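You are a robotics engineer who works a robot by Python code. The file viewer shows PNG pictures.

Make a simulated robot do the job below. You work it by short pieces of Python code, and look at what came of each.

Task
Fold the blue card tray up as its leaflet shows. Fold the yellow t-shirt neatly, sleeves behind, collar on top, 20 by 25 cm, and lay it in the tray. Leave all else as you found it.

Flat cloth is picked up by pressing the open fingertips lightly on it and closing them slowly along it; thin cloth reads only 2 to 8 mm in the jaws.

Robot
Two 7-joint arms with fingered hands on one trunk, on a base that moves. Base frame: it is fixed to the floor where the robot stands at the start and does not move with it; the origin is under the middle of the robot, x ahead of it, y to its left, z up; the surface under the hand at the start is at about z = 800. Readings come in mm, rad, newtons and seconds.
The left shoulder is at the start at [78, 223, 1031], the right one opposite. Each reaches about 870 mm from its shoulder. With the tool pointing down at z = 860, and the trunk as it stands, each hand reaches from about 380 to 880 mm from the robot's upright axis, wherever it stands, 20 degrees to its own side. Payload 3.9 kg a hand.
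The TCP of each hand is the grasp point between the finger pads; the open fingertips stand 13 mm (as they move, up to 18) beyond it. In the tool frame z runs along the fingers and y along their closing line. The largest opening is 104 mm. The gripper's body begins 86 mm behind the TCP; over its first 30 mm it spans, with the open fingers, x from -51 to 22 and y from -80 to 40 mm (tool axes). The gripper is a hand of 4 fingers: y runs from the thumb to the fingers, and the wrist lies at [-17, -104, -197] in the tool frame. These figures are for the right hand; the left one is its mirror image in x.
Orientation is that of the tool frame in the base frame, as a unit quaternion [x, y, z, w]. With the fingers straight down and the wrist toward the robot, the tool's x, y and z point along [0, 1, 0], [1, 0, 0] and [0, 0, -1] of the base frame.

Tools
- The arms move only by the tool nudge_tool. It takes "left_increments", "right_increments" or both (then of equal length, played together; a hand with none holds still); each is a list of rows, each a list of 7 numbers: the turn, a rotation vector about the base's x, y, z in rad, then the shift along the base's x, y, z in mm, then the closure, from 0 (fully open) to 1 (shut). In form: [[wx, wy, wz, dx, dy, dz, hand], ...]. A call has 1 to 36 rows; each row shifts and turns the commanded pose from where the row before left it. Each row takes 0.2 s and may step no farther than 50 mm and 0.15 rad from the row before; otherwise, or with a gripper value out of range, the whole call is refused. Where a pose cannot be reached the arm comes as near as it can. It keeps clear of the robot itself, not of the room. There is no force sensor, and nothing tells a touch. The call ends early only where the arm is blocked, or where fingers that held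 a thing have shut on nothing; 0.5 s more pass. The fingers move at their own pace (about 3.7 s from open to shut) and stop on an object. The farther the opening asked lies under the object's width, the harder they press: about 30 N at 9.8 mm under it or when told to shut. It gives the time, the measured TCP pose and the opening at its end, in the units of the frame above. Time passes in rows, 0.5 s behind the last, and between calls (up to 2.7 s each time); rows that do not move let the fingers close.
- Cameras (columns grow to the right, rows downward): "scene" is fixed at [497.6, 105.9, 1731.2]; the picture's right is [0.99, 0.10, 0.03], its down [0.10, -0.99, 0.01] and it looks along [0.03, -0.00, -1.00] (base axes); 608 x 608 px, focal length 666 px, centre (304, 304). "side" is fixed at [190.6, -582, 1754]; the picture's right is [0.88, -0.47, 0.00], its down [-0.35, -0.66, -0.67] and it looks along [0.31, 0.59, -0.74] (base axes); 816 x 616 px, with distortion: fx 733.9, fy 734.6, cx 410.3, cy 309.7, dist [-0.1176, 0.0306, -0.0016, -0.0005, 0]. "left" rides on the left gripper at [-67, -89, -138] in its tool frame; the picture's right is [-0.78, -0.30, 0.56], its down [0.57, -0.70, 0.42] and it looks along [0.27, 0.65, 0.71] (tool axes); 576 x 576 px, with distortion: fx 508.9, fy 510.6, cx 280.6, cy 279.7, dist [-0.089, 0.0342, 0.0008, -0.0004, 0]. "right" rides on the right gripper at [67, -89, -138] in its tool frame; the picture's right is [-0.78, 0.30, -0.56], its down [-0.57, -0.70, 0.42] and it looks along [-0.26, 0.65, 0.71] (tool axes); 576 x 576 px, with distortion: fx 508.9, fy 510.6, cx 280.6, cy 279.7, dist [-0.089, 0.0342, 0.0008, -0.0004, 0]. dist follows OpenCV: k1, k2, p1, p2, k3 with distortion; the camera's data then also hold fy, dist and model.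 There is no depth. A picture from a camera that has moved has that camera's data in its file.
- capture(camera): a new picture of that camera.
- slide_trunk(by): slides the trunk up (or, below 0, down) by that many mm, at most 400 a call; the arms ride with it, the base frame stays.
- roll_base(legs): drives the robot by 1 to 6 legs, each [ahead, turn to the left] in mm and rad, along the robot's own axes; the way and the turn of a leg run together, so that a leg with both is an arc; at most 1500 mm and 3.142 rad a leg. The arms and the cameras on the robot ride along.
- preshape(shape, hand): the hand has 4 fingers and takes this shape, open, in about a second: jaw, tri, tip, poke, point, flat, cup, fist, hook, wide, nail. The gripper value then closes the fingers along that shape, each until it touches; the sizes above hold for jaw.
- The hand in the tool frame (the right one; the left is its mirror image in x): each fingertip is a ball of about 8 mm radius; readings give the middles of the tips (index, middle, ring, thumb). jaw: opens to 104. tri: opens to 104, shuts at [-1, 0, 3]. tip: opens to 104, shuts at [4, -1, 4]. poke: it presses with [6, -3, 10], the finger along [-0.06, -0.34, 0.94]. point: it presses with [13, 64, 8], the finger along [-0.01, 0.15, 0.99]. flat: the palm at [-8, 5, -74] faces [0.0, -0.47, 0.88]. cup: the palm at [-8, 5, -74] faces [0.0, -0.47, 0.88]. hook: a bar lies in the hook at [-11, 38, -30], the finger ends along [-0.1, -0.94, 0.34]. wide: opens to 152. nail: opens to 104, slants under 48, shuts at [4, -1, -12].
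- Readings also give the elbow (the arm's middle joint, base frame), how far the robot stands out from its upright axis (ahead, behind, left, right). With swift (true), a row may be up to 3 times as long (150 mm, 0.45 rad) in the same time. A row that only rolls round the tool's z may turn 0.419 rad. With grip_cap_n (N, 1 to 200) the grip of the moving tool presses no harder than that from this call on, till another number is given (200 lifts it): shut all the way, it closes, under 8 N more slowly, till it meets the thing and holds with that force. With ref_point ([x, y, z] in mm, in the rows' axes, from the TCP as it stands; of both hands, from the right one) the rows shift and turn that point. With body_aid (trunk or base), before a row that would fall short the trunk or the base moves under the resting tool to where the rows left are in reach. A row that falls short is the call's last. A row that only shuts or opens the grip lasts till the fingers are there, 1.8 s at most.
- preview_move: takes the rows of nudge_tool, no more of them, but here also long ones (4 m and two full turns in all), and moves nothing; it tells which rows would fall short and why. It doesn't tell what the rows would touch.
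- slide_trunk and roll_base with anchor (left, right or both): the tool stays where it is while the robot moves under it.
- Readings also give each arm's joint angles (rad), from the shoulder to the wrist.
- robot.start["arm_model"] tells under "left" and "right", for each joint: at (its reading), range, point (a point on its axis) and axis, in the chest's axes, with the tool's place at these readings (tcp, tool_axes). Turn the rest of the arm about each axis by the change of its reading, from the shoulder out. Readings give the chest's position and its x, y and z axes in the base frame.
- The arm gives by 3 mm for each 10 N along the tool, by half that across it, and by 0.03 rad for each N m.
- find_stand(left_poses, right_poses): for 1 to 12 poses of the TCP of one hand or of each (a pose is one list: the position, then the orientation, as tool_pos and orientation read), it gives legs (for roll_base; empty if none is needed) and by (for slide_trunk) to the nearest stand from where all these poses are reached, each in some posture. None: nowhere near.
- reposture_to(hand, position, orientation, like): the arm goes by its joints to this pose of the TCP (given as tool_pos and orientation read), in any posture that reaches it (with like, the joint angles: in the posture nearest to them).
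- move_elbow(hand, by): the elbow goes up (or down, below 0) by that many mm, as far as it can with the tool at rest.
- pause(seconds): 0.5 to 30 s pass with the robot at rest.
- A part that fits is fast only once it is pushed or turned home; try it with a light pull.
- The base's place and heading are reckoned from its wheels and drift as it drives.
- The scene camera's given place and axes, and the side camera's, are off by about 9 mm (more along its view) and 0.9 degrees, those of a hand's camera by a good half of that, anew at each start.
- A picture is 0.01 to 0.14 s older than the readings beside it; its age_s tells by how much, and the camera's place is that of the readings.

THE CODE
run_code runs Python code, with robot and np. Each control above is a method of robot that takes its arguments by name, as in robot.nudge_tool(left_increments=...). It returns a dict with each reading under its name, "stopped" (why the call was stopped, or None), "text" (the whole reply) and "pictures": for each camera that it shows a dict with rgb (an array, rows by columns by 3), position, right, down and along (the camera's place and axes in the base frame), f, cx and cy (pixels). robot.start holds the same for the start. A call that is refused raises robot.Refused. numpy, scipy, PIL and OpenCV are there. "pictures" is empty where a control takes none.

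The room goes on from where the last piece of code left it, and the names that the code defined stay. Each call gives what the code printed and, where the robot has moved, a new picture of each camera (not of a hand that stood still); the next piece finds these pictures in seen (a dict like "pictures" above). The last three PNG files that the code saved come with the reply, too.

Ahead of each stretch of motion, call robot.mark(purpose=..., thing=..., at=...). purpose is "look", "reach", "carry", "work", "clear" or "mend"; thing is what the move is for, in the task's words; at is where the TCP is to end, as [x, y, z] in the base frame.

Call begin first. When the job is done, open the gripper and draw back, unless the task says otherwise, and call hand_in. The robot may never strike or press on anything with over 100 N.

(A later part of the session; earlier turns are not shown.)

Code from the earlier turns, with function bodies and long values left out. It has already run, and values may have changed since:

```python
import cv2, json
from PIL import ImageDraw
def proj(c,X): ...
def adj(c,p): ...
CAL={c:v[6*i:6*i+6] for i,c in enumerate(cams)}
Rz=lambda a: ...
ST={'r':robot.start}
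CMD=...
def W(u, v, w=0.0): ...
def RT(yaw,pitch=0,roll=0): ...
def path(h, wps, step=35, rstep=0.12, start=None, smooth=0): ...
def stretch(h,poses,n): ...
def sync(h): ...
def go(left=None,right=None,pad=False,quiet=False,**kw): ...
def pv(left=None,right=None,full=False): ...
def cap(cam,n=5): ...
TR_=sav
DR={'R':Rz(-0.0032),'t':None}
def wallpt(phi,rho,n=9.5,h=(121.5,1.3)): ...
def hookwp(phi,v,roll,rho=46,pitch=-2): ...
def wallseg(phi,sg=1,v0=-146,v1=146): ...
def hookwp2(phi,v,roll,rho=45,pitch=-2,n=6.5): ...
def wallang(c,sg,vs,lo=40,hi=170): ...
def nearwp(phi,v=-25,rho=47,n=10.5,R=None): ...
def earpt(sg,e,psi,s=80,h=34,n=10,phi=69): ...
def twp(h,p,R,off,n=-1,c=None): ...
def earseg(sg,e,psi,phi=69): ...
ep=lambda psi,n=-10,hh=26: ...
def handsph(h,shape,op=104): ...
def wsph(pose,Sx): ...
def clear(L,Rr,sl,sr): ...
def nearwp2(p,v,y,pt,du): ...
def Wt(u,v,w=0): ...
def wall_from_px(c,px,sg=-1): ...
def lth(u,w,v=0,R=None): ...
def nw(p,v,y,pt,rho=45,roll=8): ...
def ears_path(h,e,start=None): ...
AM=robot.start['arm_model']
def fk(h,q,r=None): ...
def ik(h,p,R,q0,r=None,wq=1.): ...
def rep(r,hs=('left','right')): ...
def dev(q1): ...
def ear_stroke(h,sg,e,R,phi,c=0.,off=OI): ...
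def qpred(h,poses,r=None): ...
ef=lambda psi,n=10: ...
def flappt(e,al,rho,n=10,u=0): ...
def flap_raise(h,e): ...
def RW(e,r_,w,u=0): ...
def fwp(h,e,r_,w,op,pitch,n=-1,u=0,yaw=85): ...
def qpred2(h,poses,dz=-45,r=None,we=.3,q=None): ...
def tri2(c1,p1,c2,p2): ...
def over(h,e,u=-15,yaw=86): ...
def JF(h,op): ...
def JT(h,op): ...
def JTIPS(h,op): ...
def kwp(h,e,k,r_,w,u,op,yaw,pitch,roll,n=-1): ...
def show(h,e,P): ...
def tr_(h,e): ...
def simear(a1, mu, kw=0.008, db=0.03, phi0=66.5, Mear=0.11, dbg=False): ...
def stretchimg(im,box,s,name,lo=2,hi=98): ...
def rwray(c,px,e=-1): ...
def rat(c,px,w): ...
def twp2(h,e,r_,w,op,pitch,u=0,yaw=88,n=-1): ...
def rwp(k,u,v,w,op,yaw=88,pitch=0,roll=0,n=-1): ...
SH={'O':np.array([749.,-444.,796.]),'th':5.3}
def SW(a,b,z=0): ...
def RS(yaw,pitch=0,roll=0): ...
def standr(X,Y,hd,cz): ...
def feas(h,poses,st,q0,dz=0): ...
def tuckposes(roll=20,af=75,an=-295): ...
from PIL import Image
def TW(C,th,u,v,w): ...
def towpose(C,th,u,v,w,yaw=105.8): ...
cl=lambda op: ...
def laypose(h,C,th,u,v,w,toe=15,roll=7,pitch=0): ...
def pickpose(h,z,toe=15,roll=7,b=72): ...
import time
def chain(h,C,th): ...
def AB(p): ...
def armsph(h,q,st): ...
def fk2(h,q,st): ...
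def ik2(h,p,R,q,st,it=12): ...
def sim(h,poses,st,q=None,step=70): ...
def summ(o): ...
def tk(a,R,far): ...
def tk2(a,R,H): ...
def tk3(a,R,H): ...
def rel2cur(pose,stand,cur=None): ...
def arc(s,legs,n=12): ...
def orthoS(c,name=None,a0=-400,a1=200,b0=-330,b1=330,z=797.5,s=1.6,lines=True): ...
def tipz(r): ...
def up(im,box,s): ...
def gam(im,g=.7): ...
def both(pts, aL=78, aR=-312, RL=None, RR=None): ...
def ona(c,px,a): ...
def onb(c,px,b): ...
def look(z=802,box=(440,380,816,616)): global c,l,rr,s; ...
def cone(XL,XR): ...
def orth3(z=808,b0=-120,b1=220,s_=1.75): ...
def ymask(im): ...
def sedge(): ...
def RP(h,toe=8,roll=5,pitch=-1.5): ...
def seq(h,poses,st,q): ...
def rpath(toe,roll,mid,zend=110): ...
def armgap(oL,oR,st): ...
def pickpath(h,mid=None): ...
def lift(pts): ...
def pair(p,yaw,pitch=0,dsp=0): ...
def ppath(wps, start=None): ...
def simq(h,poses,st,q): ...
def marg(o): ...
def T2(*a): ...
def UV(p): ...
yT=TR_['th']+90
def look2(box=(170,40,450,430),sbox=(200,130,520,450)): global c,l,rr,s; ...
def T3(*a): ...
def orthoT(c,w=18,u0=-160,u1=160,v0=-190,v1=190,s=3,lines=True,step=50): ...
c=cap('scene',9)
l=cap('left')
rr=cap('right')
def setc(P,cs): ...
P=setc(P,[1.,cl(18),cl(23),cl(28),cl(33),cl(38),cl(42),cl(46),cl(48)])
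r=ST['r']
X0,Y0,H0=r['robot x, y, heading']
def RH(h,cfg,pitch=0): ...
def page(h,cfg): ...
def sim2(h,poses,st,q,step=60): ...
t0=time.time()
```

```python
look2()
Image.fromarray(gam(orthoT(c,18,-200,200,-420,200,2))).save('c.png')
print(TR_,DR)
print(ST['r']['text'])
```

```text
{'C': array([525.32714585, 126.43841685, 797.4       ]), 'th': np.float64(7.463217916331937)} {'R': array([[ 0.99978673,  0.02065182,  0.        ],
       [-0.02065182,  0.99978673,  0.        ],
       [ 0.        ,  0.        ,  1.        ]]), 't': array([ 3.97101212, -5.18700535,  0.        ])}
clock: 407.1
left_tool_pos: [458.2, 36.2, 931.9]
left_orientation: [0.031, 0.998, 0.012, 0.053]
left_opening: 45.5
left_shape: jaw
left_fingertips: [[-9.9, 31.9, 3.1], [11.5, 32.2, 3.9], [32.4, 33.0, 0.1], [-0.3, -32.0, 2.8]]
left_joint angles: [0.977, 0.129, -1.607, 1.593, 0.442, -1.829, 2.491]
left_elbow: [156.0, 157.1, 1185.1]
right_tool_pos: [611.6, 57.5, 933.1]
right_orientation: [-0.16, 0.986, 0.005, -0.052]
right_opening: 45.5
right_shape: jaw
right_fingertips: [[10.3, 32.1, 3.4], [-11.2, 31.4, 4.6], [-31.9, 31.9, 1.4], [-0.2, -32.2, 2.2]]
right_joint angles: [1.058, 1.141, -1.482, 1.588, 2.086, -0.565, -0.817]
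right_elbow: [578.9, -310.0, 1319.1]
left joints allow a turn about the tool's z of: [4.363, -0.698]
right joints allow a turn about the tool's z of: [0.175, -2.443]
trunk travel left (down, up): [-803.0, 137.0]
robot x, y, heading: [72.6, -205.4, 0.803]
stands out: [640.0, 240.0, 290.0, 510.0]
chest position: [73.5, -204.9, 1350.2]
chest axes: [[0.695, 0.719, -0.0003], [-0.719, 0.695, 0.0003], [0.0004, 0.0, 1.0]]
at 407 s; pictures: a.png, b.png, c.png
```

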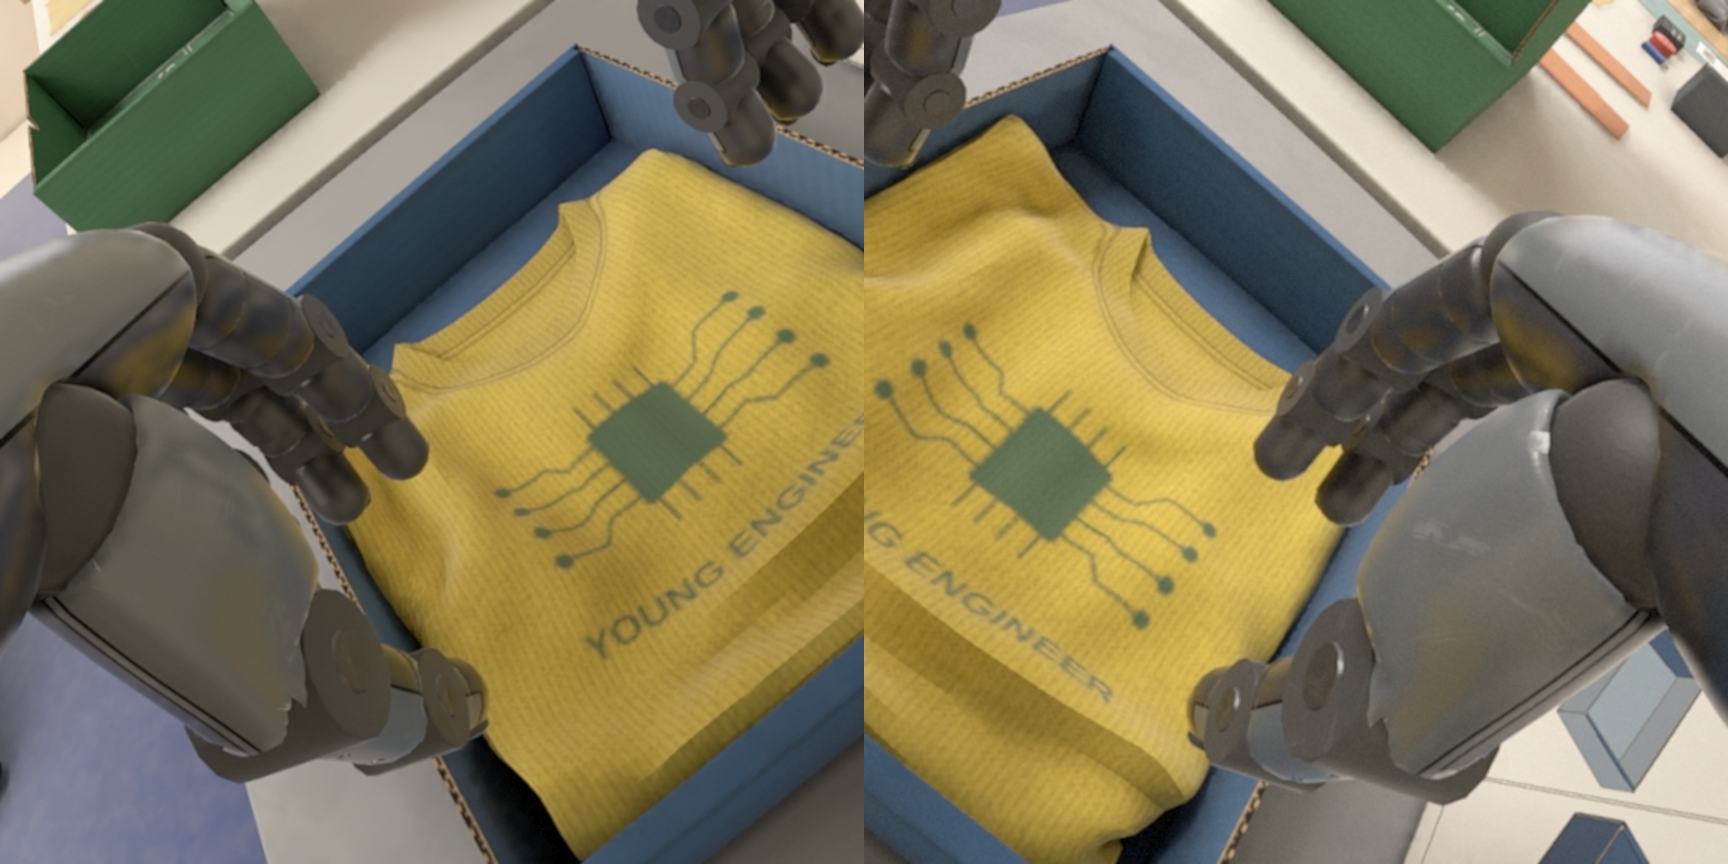

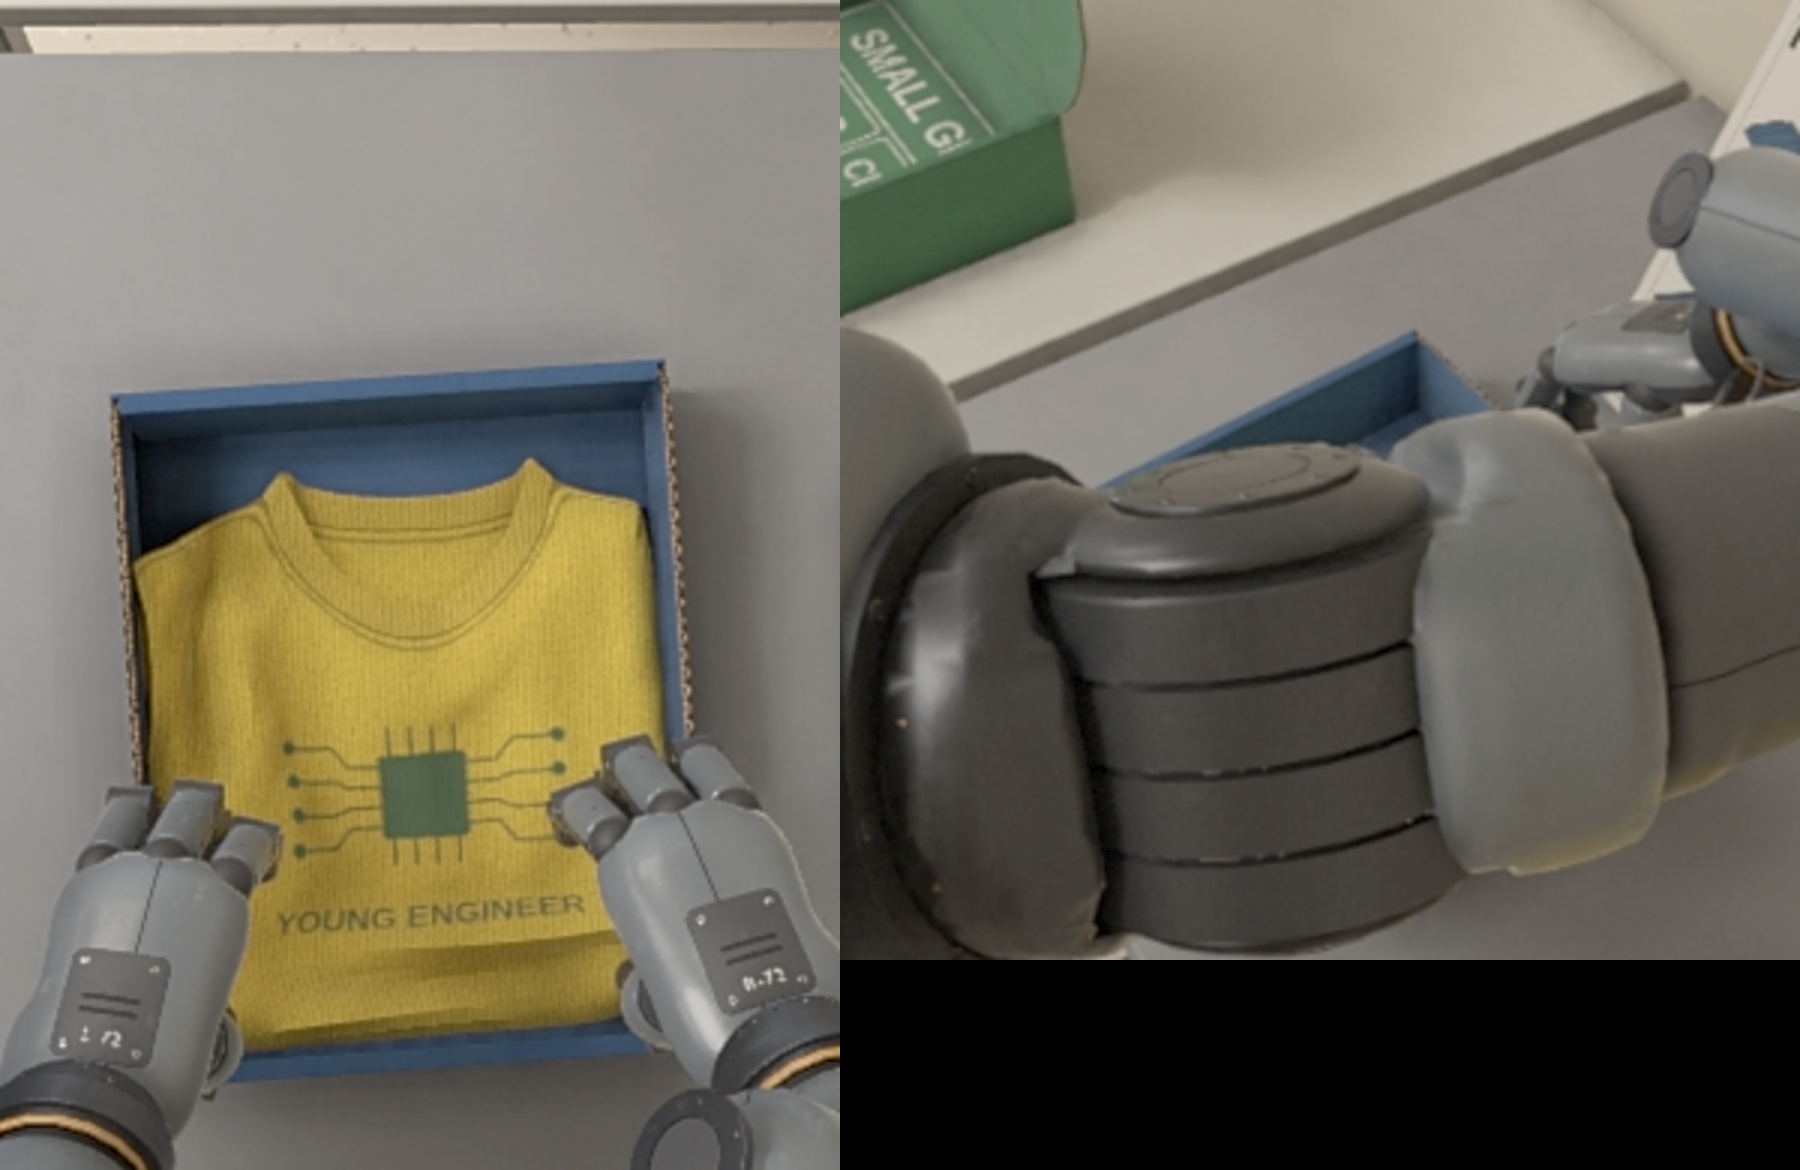

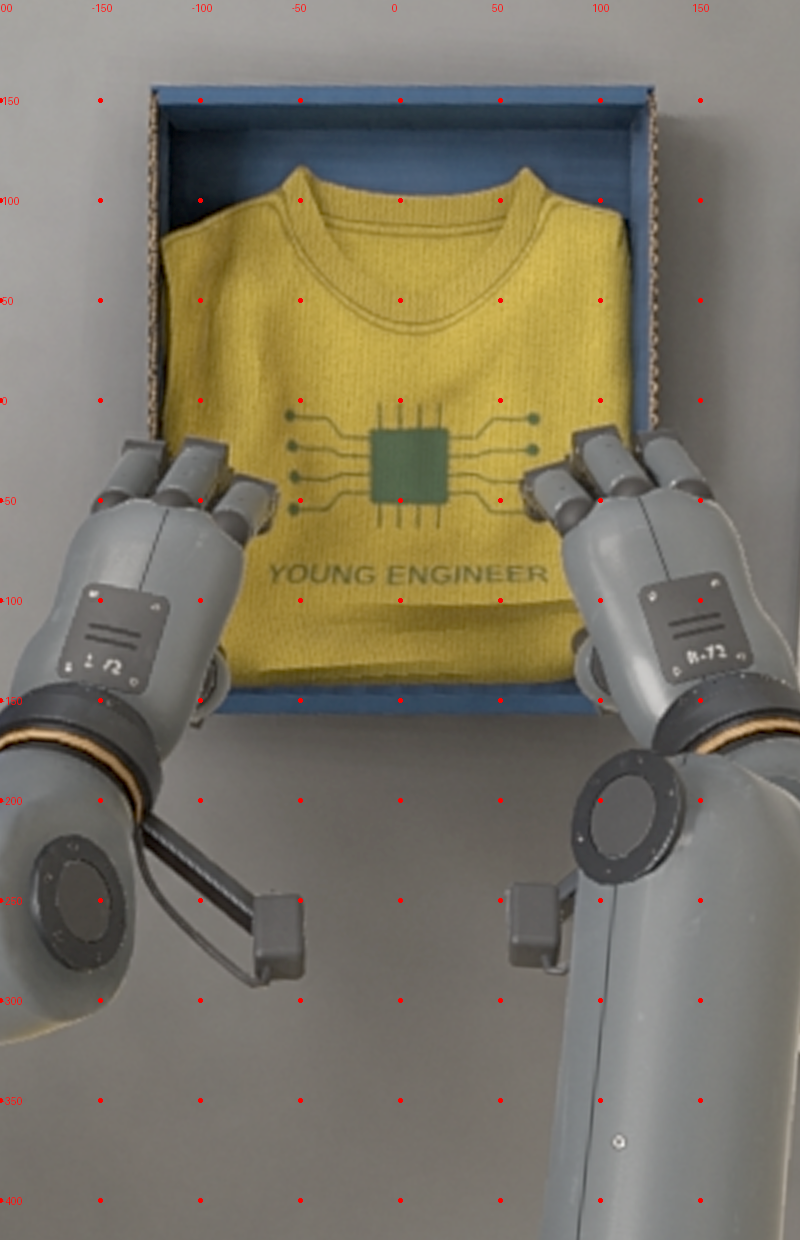

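```python
print(SH)
s0=adj(robot.start['pictures']['side'],CAL['side'])
Image.fromarray(gam(orthoS(s0))).save('a.png')
```

```text
{'O': array([ 752.98289879, -443.63051765,  796.        ]), 'th': 5.3}
at 407 s; pictures: a.png
```

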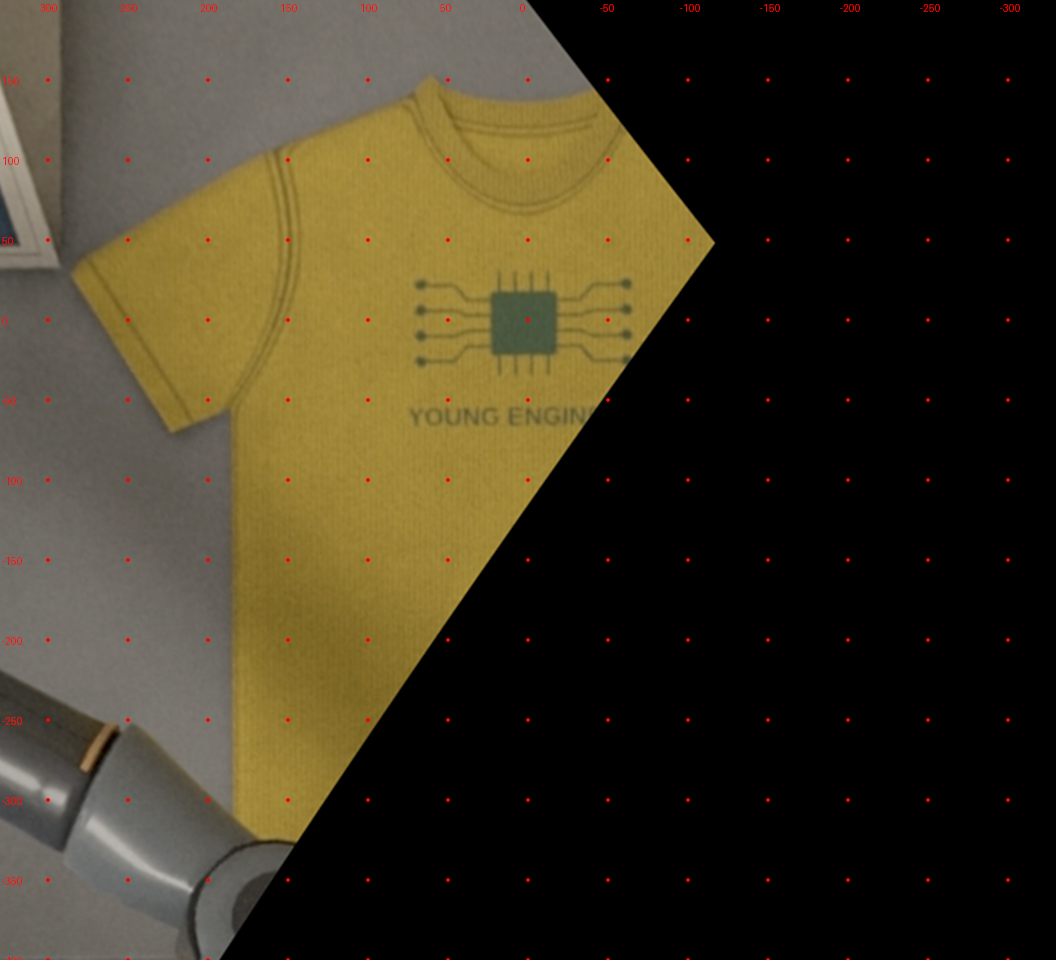

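```python
r=ST['r'];print(np.array(AM['left']['range']).round(2).tolist())
def seqB(h):
    if h=='left':
        R=lambda p:RT(-90,p);u=-78
        return [(W(-110,-40,170),RT(0)),(W(u,50,110),R(0)),(W(u,62,20),R(0)),(W(u,20,120),R(8)),(W(u,-135,205),R(20)),(W(u,-250,140),R(28)),(W(u,-295,22),R(30)),(W(u,-320,70),R(10)),(W(u,-300,12),R(0)),(W(u,-250,140),R(-5)),(W(u,-135,205),R(-12)),(W(u,0,150),R(-15)),(W(u,80,30),R(-10)),(W(u,80,130),R(0))]
    R=lambda p:RT(90,p);u=74
    return [(W(u+30,-40,160),R(0)),(W(u,50,110),R(0)),(W(u,62,20),R(0)),(W(u,20,120),R(-8)),(W(u,-135,205),R(-20)),(W(u,-250,140),R(-28)),(W(u,-295,22),R(-30)),(W(0,-250,12),R(0)),(W(u,-300,12),R(0)),(W(u,-250,140),R(5)),(W(u,-135,205),R(12)),(W(u,0,150),R(15)),(W(u,80,30),R(10)),(W(u,80,130),R(0))]
for hd in (46,38,30,22):
  for cz in (1350,1280,1200,1130):
    st=standr(73.5,-204.9,hd,cz);o=[]
    for h in('left','right'):
        q=np.array(r[h+'_joint angles'])
        q,e=ik2(h,CMD[h][0],CMD[h][1],q,st,it=40)
        o.append(marg(sim2(h,seqB(h),st,q)))
    print(hd,cz,o)
```

```text
[[-1.15, 2.97], [-0.4, 2.57], [-2.57, 2.57], [0.03, 2.51], [-2.86, 2.86], [-2.01, 2.01], [-3.0, 3.0]]
46 1350 ['err 39 m0.03(j3,row43) q6max 1.45', 'err  0 m0.06(j3,row26) q6max 1.11']
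46 1280 ['err 20 m0.03(j2,row27) q6max 1.52', 'err  0 m0.06(j5,row11) q6max-0.08']
46 1200 ['err  0 m0.06(j2,row27) q6max-0.25', 'err  0 m0.05(j5,row13) q6max-0.28']
46 1130 ['err  0 m0.14(j4,row6) q6max-0.67', 'err 36 m0.03(j3,row14) q6max-0.35']
38 1350 ['err  7 m0.03(j2,row27) q6max 1.45', 'err 15 m0.13(j5,row13) q6max 0.04']
38 1280 ['err  0 m0.06(j3,row18) q6max 1.27', 'err  0 m0.17(j5,row13) q6max-0.16']
38 1200 ['err  0 m0.07(j4,row6) q6max-0.30', 'err  0 m0.05(j5,row12) q6max-0.33']
38 1130 ['err  0 m0.06(j4,row5) q6max-1.05', 'err  0 m0.06(j5,row12) q6max-0.44']
30 1350 ['err  0 m0.08(j2,row27) q6max 1.22', 'err 40 m0.33(j4,row4) q6max-0.39']
30 1280 ['err  0 m0.10(j4,row6) q6max-0.02', 'err 14 m0.17(j3,row19) q6max 0.16']
30 1200 ['err  0 m0.06(j4,row6) q6max-1.20', 'err  0 m0.08(j5,row16) q6max-0.19']
30 1130 ['err  0 m0.03(j6,row4) q6max-1.31', 'err  0 m0.07(j5,row15) q6max-0.44']
22 1350 ['err  0 m0.14(j3,row27) q6max 1.10', 'err 61 m0.16(j2,row3) q6max-0.47']
22 1280 ['err  0 m0.05(j4,row6) q6max-0.86', 'err 46 m0.21(j2,row34) q6max-0.39']
22 1200 ['err  0 m0.03(j6,row2) q6max-1.24', 'err 19 m0.22(j2,row34) q6max-0.30']
22 1130 ['err 50 m0.03(j1,row1) q6max-0.25', 'err 14 m0.06(j2,row35) q6max-0.47']
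at 407 s; pictures: none, as the robot has not moved
```

```python
def seqB(h,yl=-90,yr=90,pl=15,pr=-15):
    if h=='left':
        R=lambda p:RT(yl,p);u=-78
        return [(W(-95,0,140),RT(0)),(W(u,50,110),R(0)),(W(u,62,20),R(0)),(W(u,20,120),R(pl*.3)),(W(u,-135,205),R(pl*.6)),(W(u,-250,140),R(pl)),(W(u,-295,22),R(pl)),(W(u,-330,70),R(0)),(W(u,-300,12),R(0)),(W(u,-250,140),R(-3)),(W(u,-135,205),R(-6)),(W(u,0,150),R(-10)),(W(u,80,30),R(-5)),(W(u,80,130),R(0))]
    R=lambda p:RT(yr,p);u=74
    return [(W(u+10,-20,140),R(0)),(W(u,50,110),R(0)),(W(u,62,20),R(0)),(W(u,20,120),R(pr*.3)),(W(u,-135,205),R(pr*.6)),(W(u,-250,140),R(pr)),(W(u,-295,22),R(pr)),(W(0,-250,12),R(0)),(W(u,-300,12),R(0)),(W(u,-250,140),R(3)),(W(u,-135,205),R(6)),(W(u,0,150),R(10)),(W(u,80,30),R(5)),(W(u,80,130),R(0))]
for hd in (46,34):
  for cz in (1280,1240,1200,1160):
    st=standr(73.5,-204.9,hd,cz);o=[]
    for h,ys in(('left',(-90,-75)),('right',(90,75))):
      for y in ys:
        q=np.array(r[h+'_joint angles'])
        q,e=ik2(h,CMD[h][0],CMD[h][1],q,st,it=40)
        o.append(marg(sim2(h,seqB(h,y,y),st,q)))
    print(hd,cz,o)
st=standr(73.5,-204.9,46,1200)
for h in('left','right'):
    q=np.array(r[h+'_joint angles']);q,e=ik2(h,CMD[h][0],CMD[h][1],q,st,it=40)
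    print(sim2(h,seqB(h),st,q)[::2].round(2))
```

```text
46 1280 ['err  0 m0.06(j3,row16) q6max 1.28', 'err  0 m0.07(j2,row26) q6max 1.00', 'err  0 m0.08(j5,row13) q6max 0.12', 'err  0 m0.28(j4,row25) q6max 0.25']
46 1240 ['err  0 m0.06(j3,row16) q6max 1.19', 'err  0 m0.07(j3,row10) q6max 0.94', 'err  0 m0.11(j5,row13) q6max-0.21', 'err 29 m0.07(j5,row20) q6max 0.38']
46 1200 ['err 62 m0.08(j2,row27) q6max 1.14', 'err  0 m0.26(j2,row26) q6max-0.07', 'err  5 m0.03(j3,row14) q6max-0.28', 'err 27 m0.03(j3,row16) q6max 0.06']
46 1160 ['err  0 m0.23(j4,row5) q6max-0.41', 'err  0 m0.23(j4,row5) q6max-0.38', 'err 17 m0.04(j5,row16) q6max-0.20', 'err  6 m0.03(j3,row17) q6max-0.01']
34 1280 ['err  0 m0.11(j3,row11) q6max 0.99', 'err  0 m0.06(j3,row17) q6max 0.77', 'err  0 m0.25(j3,row18) q6max 0.09', 'err  0 m0.41(j4,row24) q6max 0.22']
34 1240 ['err  0 m0.10(j3,row10) q6max 0.99', 'err  0 m0.10(j3,row17) q6max 0.77', 'err  0 m0.12(j3,row18) q6max 0.12', 'err  0 m0.35(j4,row13) q6max 0.23']
34 1200 ['err  0 m0.11(j4,row5) q6max-0.18', 'err  0 m0.06(j3,row43) q6max 0.80', 'err  0 m0.05(j3,row18) q6max 0.07', 'err 20 m0.05(j3,row22) q6max 0.09']
34 1160 ['err  0 m0.06(j4,row5) q6max-0.47', 'err  0 m0.06(j4,row5) q6max-0.14', 'err  0 m0.19(j5,row16) q6max-0.27', 'err  0 m0.20(j4,row19) q6max-0.11']
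[[ 1.590e+00  3.900e-01 -1.660e+00  2.030e+00  9.800e-01 -1.710e+00
   2.560e+00  2.000e-02]
 [ 1.620e+00  5.900e-01 -1.750e+00  2.170e+00  7.900e-01 -1.440e+00
   2.230e+00  2.000e-02]
 [ 1.640e+00  7.900e-01 -1.830e+00  2.230e+00  6.600e-01 -1.110e+00
   1.870e+00  4.000e-02]
 [ 1.680e+00  9.400e-01 -1.900e+00  2.220e+00  6.900e-01 -7.400e-01
   1.440e+00  6.000e-02]
 [ 1.810e+00  9.300e-01 -2.060e+00  2.130e+00  9.200e-01 -3.400e-01
   9.500e-01  1.000e-02]
 [ 2.070e+00  7.500e-01 -2.310e+00  2.070e+00  1.560e+00  2.000e-02
   2.000e-01  1.996e+01]
 [ 2.060e+00  7.200e-01 -2.360e+00  2.060e+00  1.420e+00  1.000e-01
  -0.000e+00  6.209e+01]
 [ 1.850e+00  5.300e-01 -2.380e+00  1.290e+00  6.000e-02  1.030e+00
   9.800e-01  0.000e+00]
 [ 1.650e+00  4.200e-01 -2.410e+00  1.090e+00  8.000e-02  1.000e+00
   8.900e-01  4.000e-02]
 [ 1.940e+00  5.000e-01 -2.380e+00  1.390e+00  4.000e-02  9.300e-01
   1.070e+00  7.000e-02]
 [ 2.160e+00  4.200e-01 -2.300e+00  1.550e+00  6.000e-02  8.300e-01
   1.280e+00  7.000e-02]
 [ 2.280e+00  2.400e-01 -2.230e+00  1.550e+00  1.000e-01  7.500e-01
   1.450e+00  3.000e-02]
 [ 2.310e+00 -2.000e-02 -2.190e+00  1.440e+00  1.400e-01  6.700e-01
   1.580e+00  4.000e-02]
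 [ 2.180e+00 -2.100e-01 -2.250e+00  1.290e+00  1.700e-01  5.900e-01
   1.570e+00  3.000e-02]
 [ 2.040e+00 -2.200e-01 -2.210e+00  1.240e+00  1.900e-01  5.400e-01
   1.490e+00  4.000e-02]
 [ 1.900e+00 -1.500e-01 -2.160e+00  1.260e+00  1.800e-01  5.200e-01
   1.370e+00  1.000e-02]
 [ 1.890e+00 -4.000e-02 -2.160e+00  1.340e+00  1.600e-01  5.400e-01
   1.330e+00  5.000e-02]
 [ 2.020e+00  1.700e-01 -2.100e+00  1.500e+00  1.500e-01  6.300e-01
   1.350e+00  2.000e-02]
 [ 2.040e+00  3.900e-01 -2.120e+00  1.570e+00  1.200e-01  7.600e-01
   1.290e+00  2.000e-02]
 [ 1.970e+00  5.400e-01 -2.180e+00  1.530e+00  9.000e-02  9.100e-01
   1.180e+00  3.000e-02]
 [ 1.830e+00  5.900e-01 -2.240e+00  1.350e+00  8.000e-02  1.080e+00
   1.030e+00  4.000e-02]
 [ 1.670e+00  5.100e-01 -2.310e+00  1.140e+00  6.000e-02  1.110e+00
   9.200e-01  3.000e-02]
 [ 1.710e+00  5.300e-01 -2.350e+00  1.130e+00  3.000e-02  1.110e+00
   9.300e-01  1.000e-01]]
[[ 1.37  1.33 -1.54  1.85  1.94 -0.63 -0.37  0.1 ]
 [ 1.45  1.14 -1.66  1.78  1.65 -0.53 -0.01  0.02]
 [ 1.38  0.94 -1.69  1.59  1.58 -0.45  0.03  0.03]
 [ 1.38  1.01 -1.71  1.67  1.55 -0.4   0.05  0.14]
 [ 1.43  1.37 -1.65  1.98  1.67 -0.42 -0.07  0.24]
 [ 1.41  1.77 -1.54  2.18  2.06 -0.52 -0.46  0.2 ]
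 [ 1.29  1.93 -1.58  2.16  2.49 -0.48 -1.03  0.25]
 [ 2.02  1.95 -2.53  2.03  2.75 -0.49 -1.49  5.5 ]
 [-0.2   1.65 -0.35  1.87  2.65 -0.54 -1.54  0.04]
 [ 0.22  1.74 -0.94  2.29  1.35 -0.28 -0.23  0.23]
 [ 0.28  1.75 -0.87  2.02  2.13 -0.43 -0.97  0.  ]
 [ 0.41  1.89 -0.81  2.16  2.07 -0.54 -0.71  0.05]
 [ 0.53  1.81 -0.7   2.19  1.9  -0.74 -0.4   0.15]
 [ 0.74  1.52 -0.69  2.11  1.68 -1.03 -0.14  0.04]
 [ 0.91  1.15 -0.86  1.9   1.43 -1.14 -0.02  0.08]
 [ 0.97  0.89 -0.99  1.65  1.29 -1.07 -0.03  0.02]
 [ 0.95  0.66 -1.06  1.36  1.22 -0.89 -0.11  0.05]
 [ 1.    0.8  -0.96  1.57  1.28 -0.97 -0.04  0.02]]
at 407 s; pictures: none, as the robot has not moved
```

```python
np.set_printoptions(suppress=True,linewidth=160)
def anch(h,hd,cz,order='tb'):
    q=np.array(r[h+'_joint angles']);o=[]
    S=[(46,z) for z in np.linspace(1350,cz,8)]+[(a,cz) for a in np.linspace(46,hd,6)] if order=='tb' else [(a,1350) for a in np.linspace(46,hd,6)]+[(hd,z) for z in np.linspace(1350,cz,8)]
    for a,z in S: q,e=ik2(h,CMD[h][0],CMD[h][1],q,standr(73.5,-204.9,a,z));o.append(np.r_[q,e])
    return np.array(o)
def seqC(h,yl=-90,yr=90):
    S=seqB(h,yl,yr)
    if h=='left': S=[(W(-70,-10,135),RT(40)),(W(-70,45,130),RT(-20))]+S[1:]
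    else: S=[(W(100,-30,140),RT(95))]+S[1:]
    return S
for hd in (38,34,30):
  for cz in (1200,1175,1150):
    st=standr(73.5,-204.9,hd,cz);o=[]
    for h in('left','right'):
        a=anch(h,hd,cz);o.append(marg(a)[:14]+' | '+marg(sim2(h,seqC(h),st,a[-1,:7])))
    print(hd,cz,o)
```

```text
38 1200 ['err  0 m0.05(j | err  0 m0.16(j6,row0) q6max-0.34', 'err  0 m0.69(j | err  0 m0.11(j5,row14) q6max-0.17']
38 1175 ['err  0 m0.05(j | err  0 m0.16(j6,row0) q6max-0.44', 'err  0 m0.67(j | err  0 m0.13(j5,row14) q6max-0.29']
38 1150 ['err  0 m0.05(j | err  0 m0.15(j6,row0) q6max-0.54', 'err  0 m0.66(j | err  0 m0.06(j5,row15) q6max-0.31']
34 1200 ['err  0 m0.05(j | err  0 m0.16(j6,row0) q6max-0.30', 'err  0 m0.69(j | err  0 m0.21(j5,row15) q6max-0.11']
34 1175 ['err  0 m0.05(j | err  0 m0.16(j6,row0) q6max-0.43', 'err  0 m0.67(j | err  0 m0.20(j5,row15) q6max-0.22']
34 1150 ['err  0 m0.05(j | err  0 m0.14(j4,row5) q6max-0.53', 'err  0 m0.66(j | err  0 m0.20(j5,row15) q6max-0.33']
30 1200 ['err  0 m0.05(j | err  0 m0.15(j4,row5) q6max-0.30', 'err  0 m0.69(j | err  0 m0.35(j5,row15) q6max-0.15']
30 1175 ['err  0 m0.05(j | err  0 m0.11(j4,row5) q6max-0.43', 'err  0 m0.67(j | err  0 m0.33(j4,row17) q6max-0.26']
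30 1150 ['err  0 m0.05(j | err  0 m0.09(j4,row5) q6max-0.49', 'err  0 m0.66(j | err  0 m0.28(j4,row17) q6max-0.35']
at 407 s; pictures: none, as the robot has not moved
```

```python
robot.mark(purpose='mend',thing='yellow t-shirt, too wide at the shoulders',at=W(-78,50,115).round().tolist())
r=robot.slide_trunk(by=-180,anchor='both');ST['r']=r;rep(r);print(r['text'][:300])
sync('left');sync('right')
Lp=path('left',[(W(-85,-20,140),RT(35),cl(46)),(W(-82,30,135),RT(-20),cl(46)),(W(-80,55,115),RT(-90),cl(46))],rstep=.14,smooth=1)
Rp=path('right',[(W(100,-40,140),RT(97),cl(46),-6),(W(95,10,135),RT(92),cl(46),-7),(W(74,55,115),RT(90),cl(46),-9)],smooth=1)
print(len(Lp),len(Rp));Rp=stretch('right',Rp,len(Lp))
print(clear(Lp,Rp,'jaw','jaw'));oL=qpred('left',Lp);oR=qpred('right',Rp);print(armgap(oL,oR,r));pv(Lp,Rp)
```

```text
left [458.4, 37.1, 932.8] err [-0.5  0.1  0.4] [-0.001 -0.003 -0.001] open 45.7 q [1.41, 0.28, -1.44, 1.94, 0.93, -2.01, 2.6] elbow [192.0, 202.9, 1138.9]
right [611.3, 57.6, 933.8] err [-1.3  0.4  1.4] [ 0.001 -0.003 -0.002] open 45.5 q [1.32, 1.41, -1.42, 1.85, 2.13, -0.78, -0.6] elbow [574.1, -354.0, 1229.2]
t 410.2 stopped None chest [73.1, -204.8, 1172.9] []
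clock: 410.2
left_tool_pos: [458.4, 37.1, 932.8]
left_orientation: [0.032, 0.998, 0.011, 0.054]
left_opening: 45.7
left_shape: jaw
left_fingertips: [[-9.9, 31.9, 3.1], [11.5, 32.2, 3.9], [32.4, 33.0, 0.1], [-0.3, -32.0, 2.8]]
left_joint angles: [1.408, 0.283, -1.442, 1.943, 0.932, -2.009, 2.601]
lef
22 22
[61, 74, 87, 100, 104, 104, 104, 103, 104, 103, 100, 95, 91, 87, 85, 85, 86, 85, 84, 81, 79, 76]
left qmin [1.34, 0.36, -1.61, 1.49, 0.73, -1.93, -1.31, 0.0] 
     qmax [1.5, 1.03, -1.25, 2.22, 2.12, -0.62, 2.48, 0.01]
right qmin [1.34, 1.04, -1.6, 1.68, 1.65, -0.76, -0.56, 0.0] 
     qmax [1.47, 1.4, -1.43, 1.84, 2.1, -0.59, 0.02, 0.0]
[61, 74, 87, 100, 103, 104, 103, 103, 103, 103, 99, 94, 90, 87, 85, 84, 86, 85, 84, 81, 79, 76]
every row is in reach
left fingertips at the last pose, as now bent (base frame): [[433.0, 137.0, 908.0], [454.0, 139.0, 908.0], [475.0, 142.0, 912.0], [435.0, 201.0, 909.0]]
right fingertips at the last pose, as now bent (base frame): [[578.0, 221.0, 908.0], [598.0, 224.0, 908.0], [619.0, 226.0, 911.0], [596.0, 159.0, 909.0]]
at 410 s; pictures: scene, side
```

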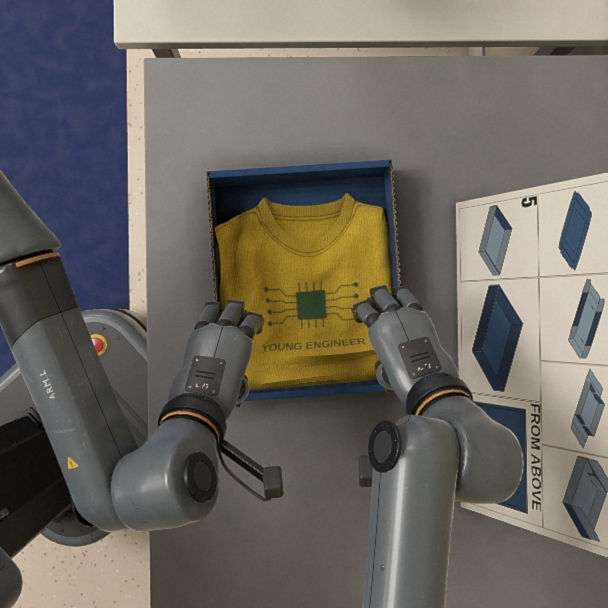

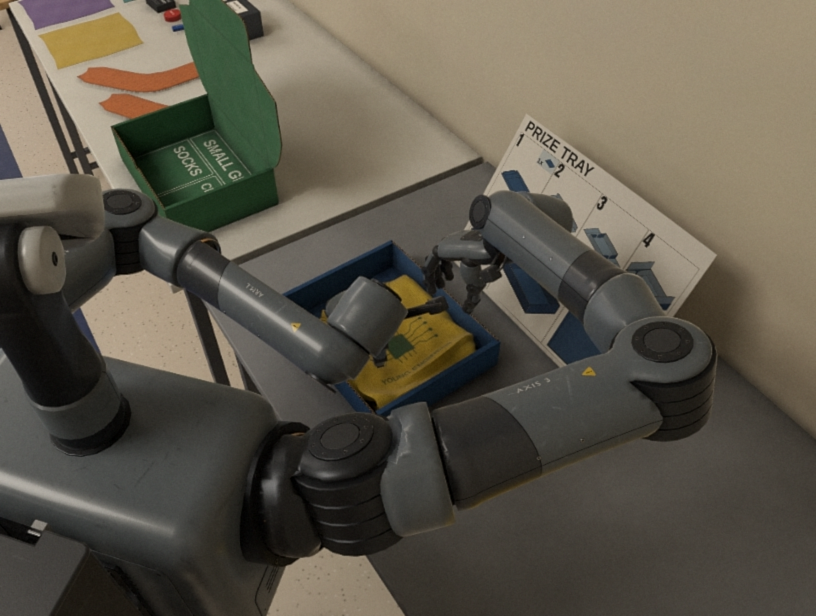

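```python
robot.mark(purpose='mend',thing='yellow t-shirt: reach for its shoulders',at=W(-80,55,115).round().tolist())
r=go(Lp,Rp)
look2()
for hd in (46,38,34,30,26):
    o=[]
    for h in('left','right'):
        q=np.array(r[h+'_joint angles']);A=[]
        for a in np.linspace(46,hd,6): q,e=ik2(h,CMD[h][0],CMD[h][1],q,standr(73.1,-204.8,a,1173));A.append(np.r_[q,e])
        o.append(marg(np.array(A))+' | '+marg(sim2(h,seqB(h)[2:],standr(73.1,-204.8,hd,1173),q)))
    print(hd,o)
```

```text
left [439.5, 169.9, 912.6] err [ 0.6 -0.7  0.2] [-0.004 -0.     0.004] open 45.4 q [1.44, 0.73, -1.37, 1.48, 2.23, -1.25, -1.35] elbow [99.1, 276.2, 1187.1]
right [591.1, 190.6, 912.3] err [-0.5  0.  -0.1] [-0.004  0.004  0.006] open 45.4 q [1.46, 1.04, -1.59, 1.68, 1.67, -0.61, 0.01] elbow [578.1, -243.9, 1215.0]
t 415.8 stopped None chest [73.0, -204.8, 1170.3] []
46 ['err  0 m0.64(j5,row0) q6max-1.25 | err  0 m0.29(j2,row12) q6max-0.70', 'err  0 m0.83(j4,row0) q6max-0.59 | err  6 m0.03(j3,row11) q6max-0.31']
38 ['err  0 m0.62(j5,row5) q6max-1.18 | err  0 m0.47(j2,row12) q6max-0.62', 'err  0 m0.83(j4,row0) q6max-0.59 | err  0 m0.06(j5,row12) q6max-0.23']
34 ['err  0 m0.61(j5,row5) q6max-1.15 | err  0 m0.52(j5,row25) q6max-0.59', 'err  0 m0.83(j4,row0) q6max-0.59 | err  0 m0.24(j5,row12) q6max-0.28']
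30 ['err  0 m0.60(j5,row5) q6max-1.13 | err  0 m0.49(j4,row6) q6max-0.56', 'err  0 m0.83(j4,row0) q6max-0.59 | err  0 m0.32(j4,row14) q6max-0.33']
26 ['err  0 m0.58(j5,row5) q6max-1.10 | err  0 m0.42(j4,row6) q6max-0.54', 'err  0 m0.81(j2,row5) q6max-0.59 | err  0 m0.37(j4,row14) q6max-0.38']
at 416 s; pictures: scene, right, left, side, a.png, b.png
```

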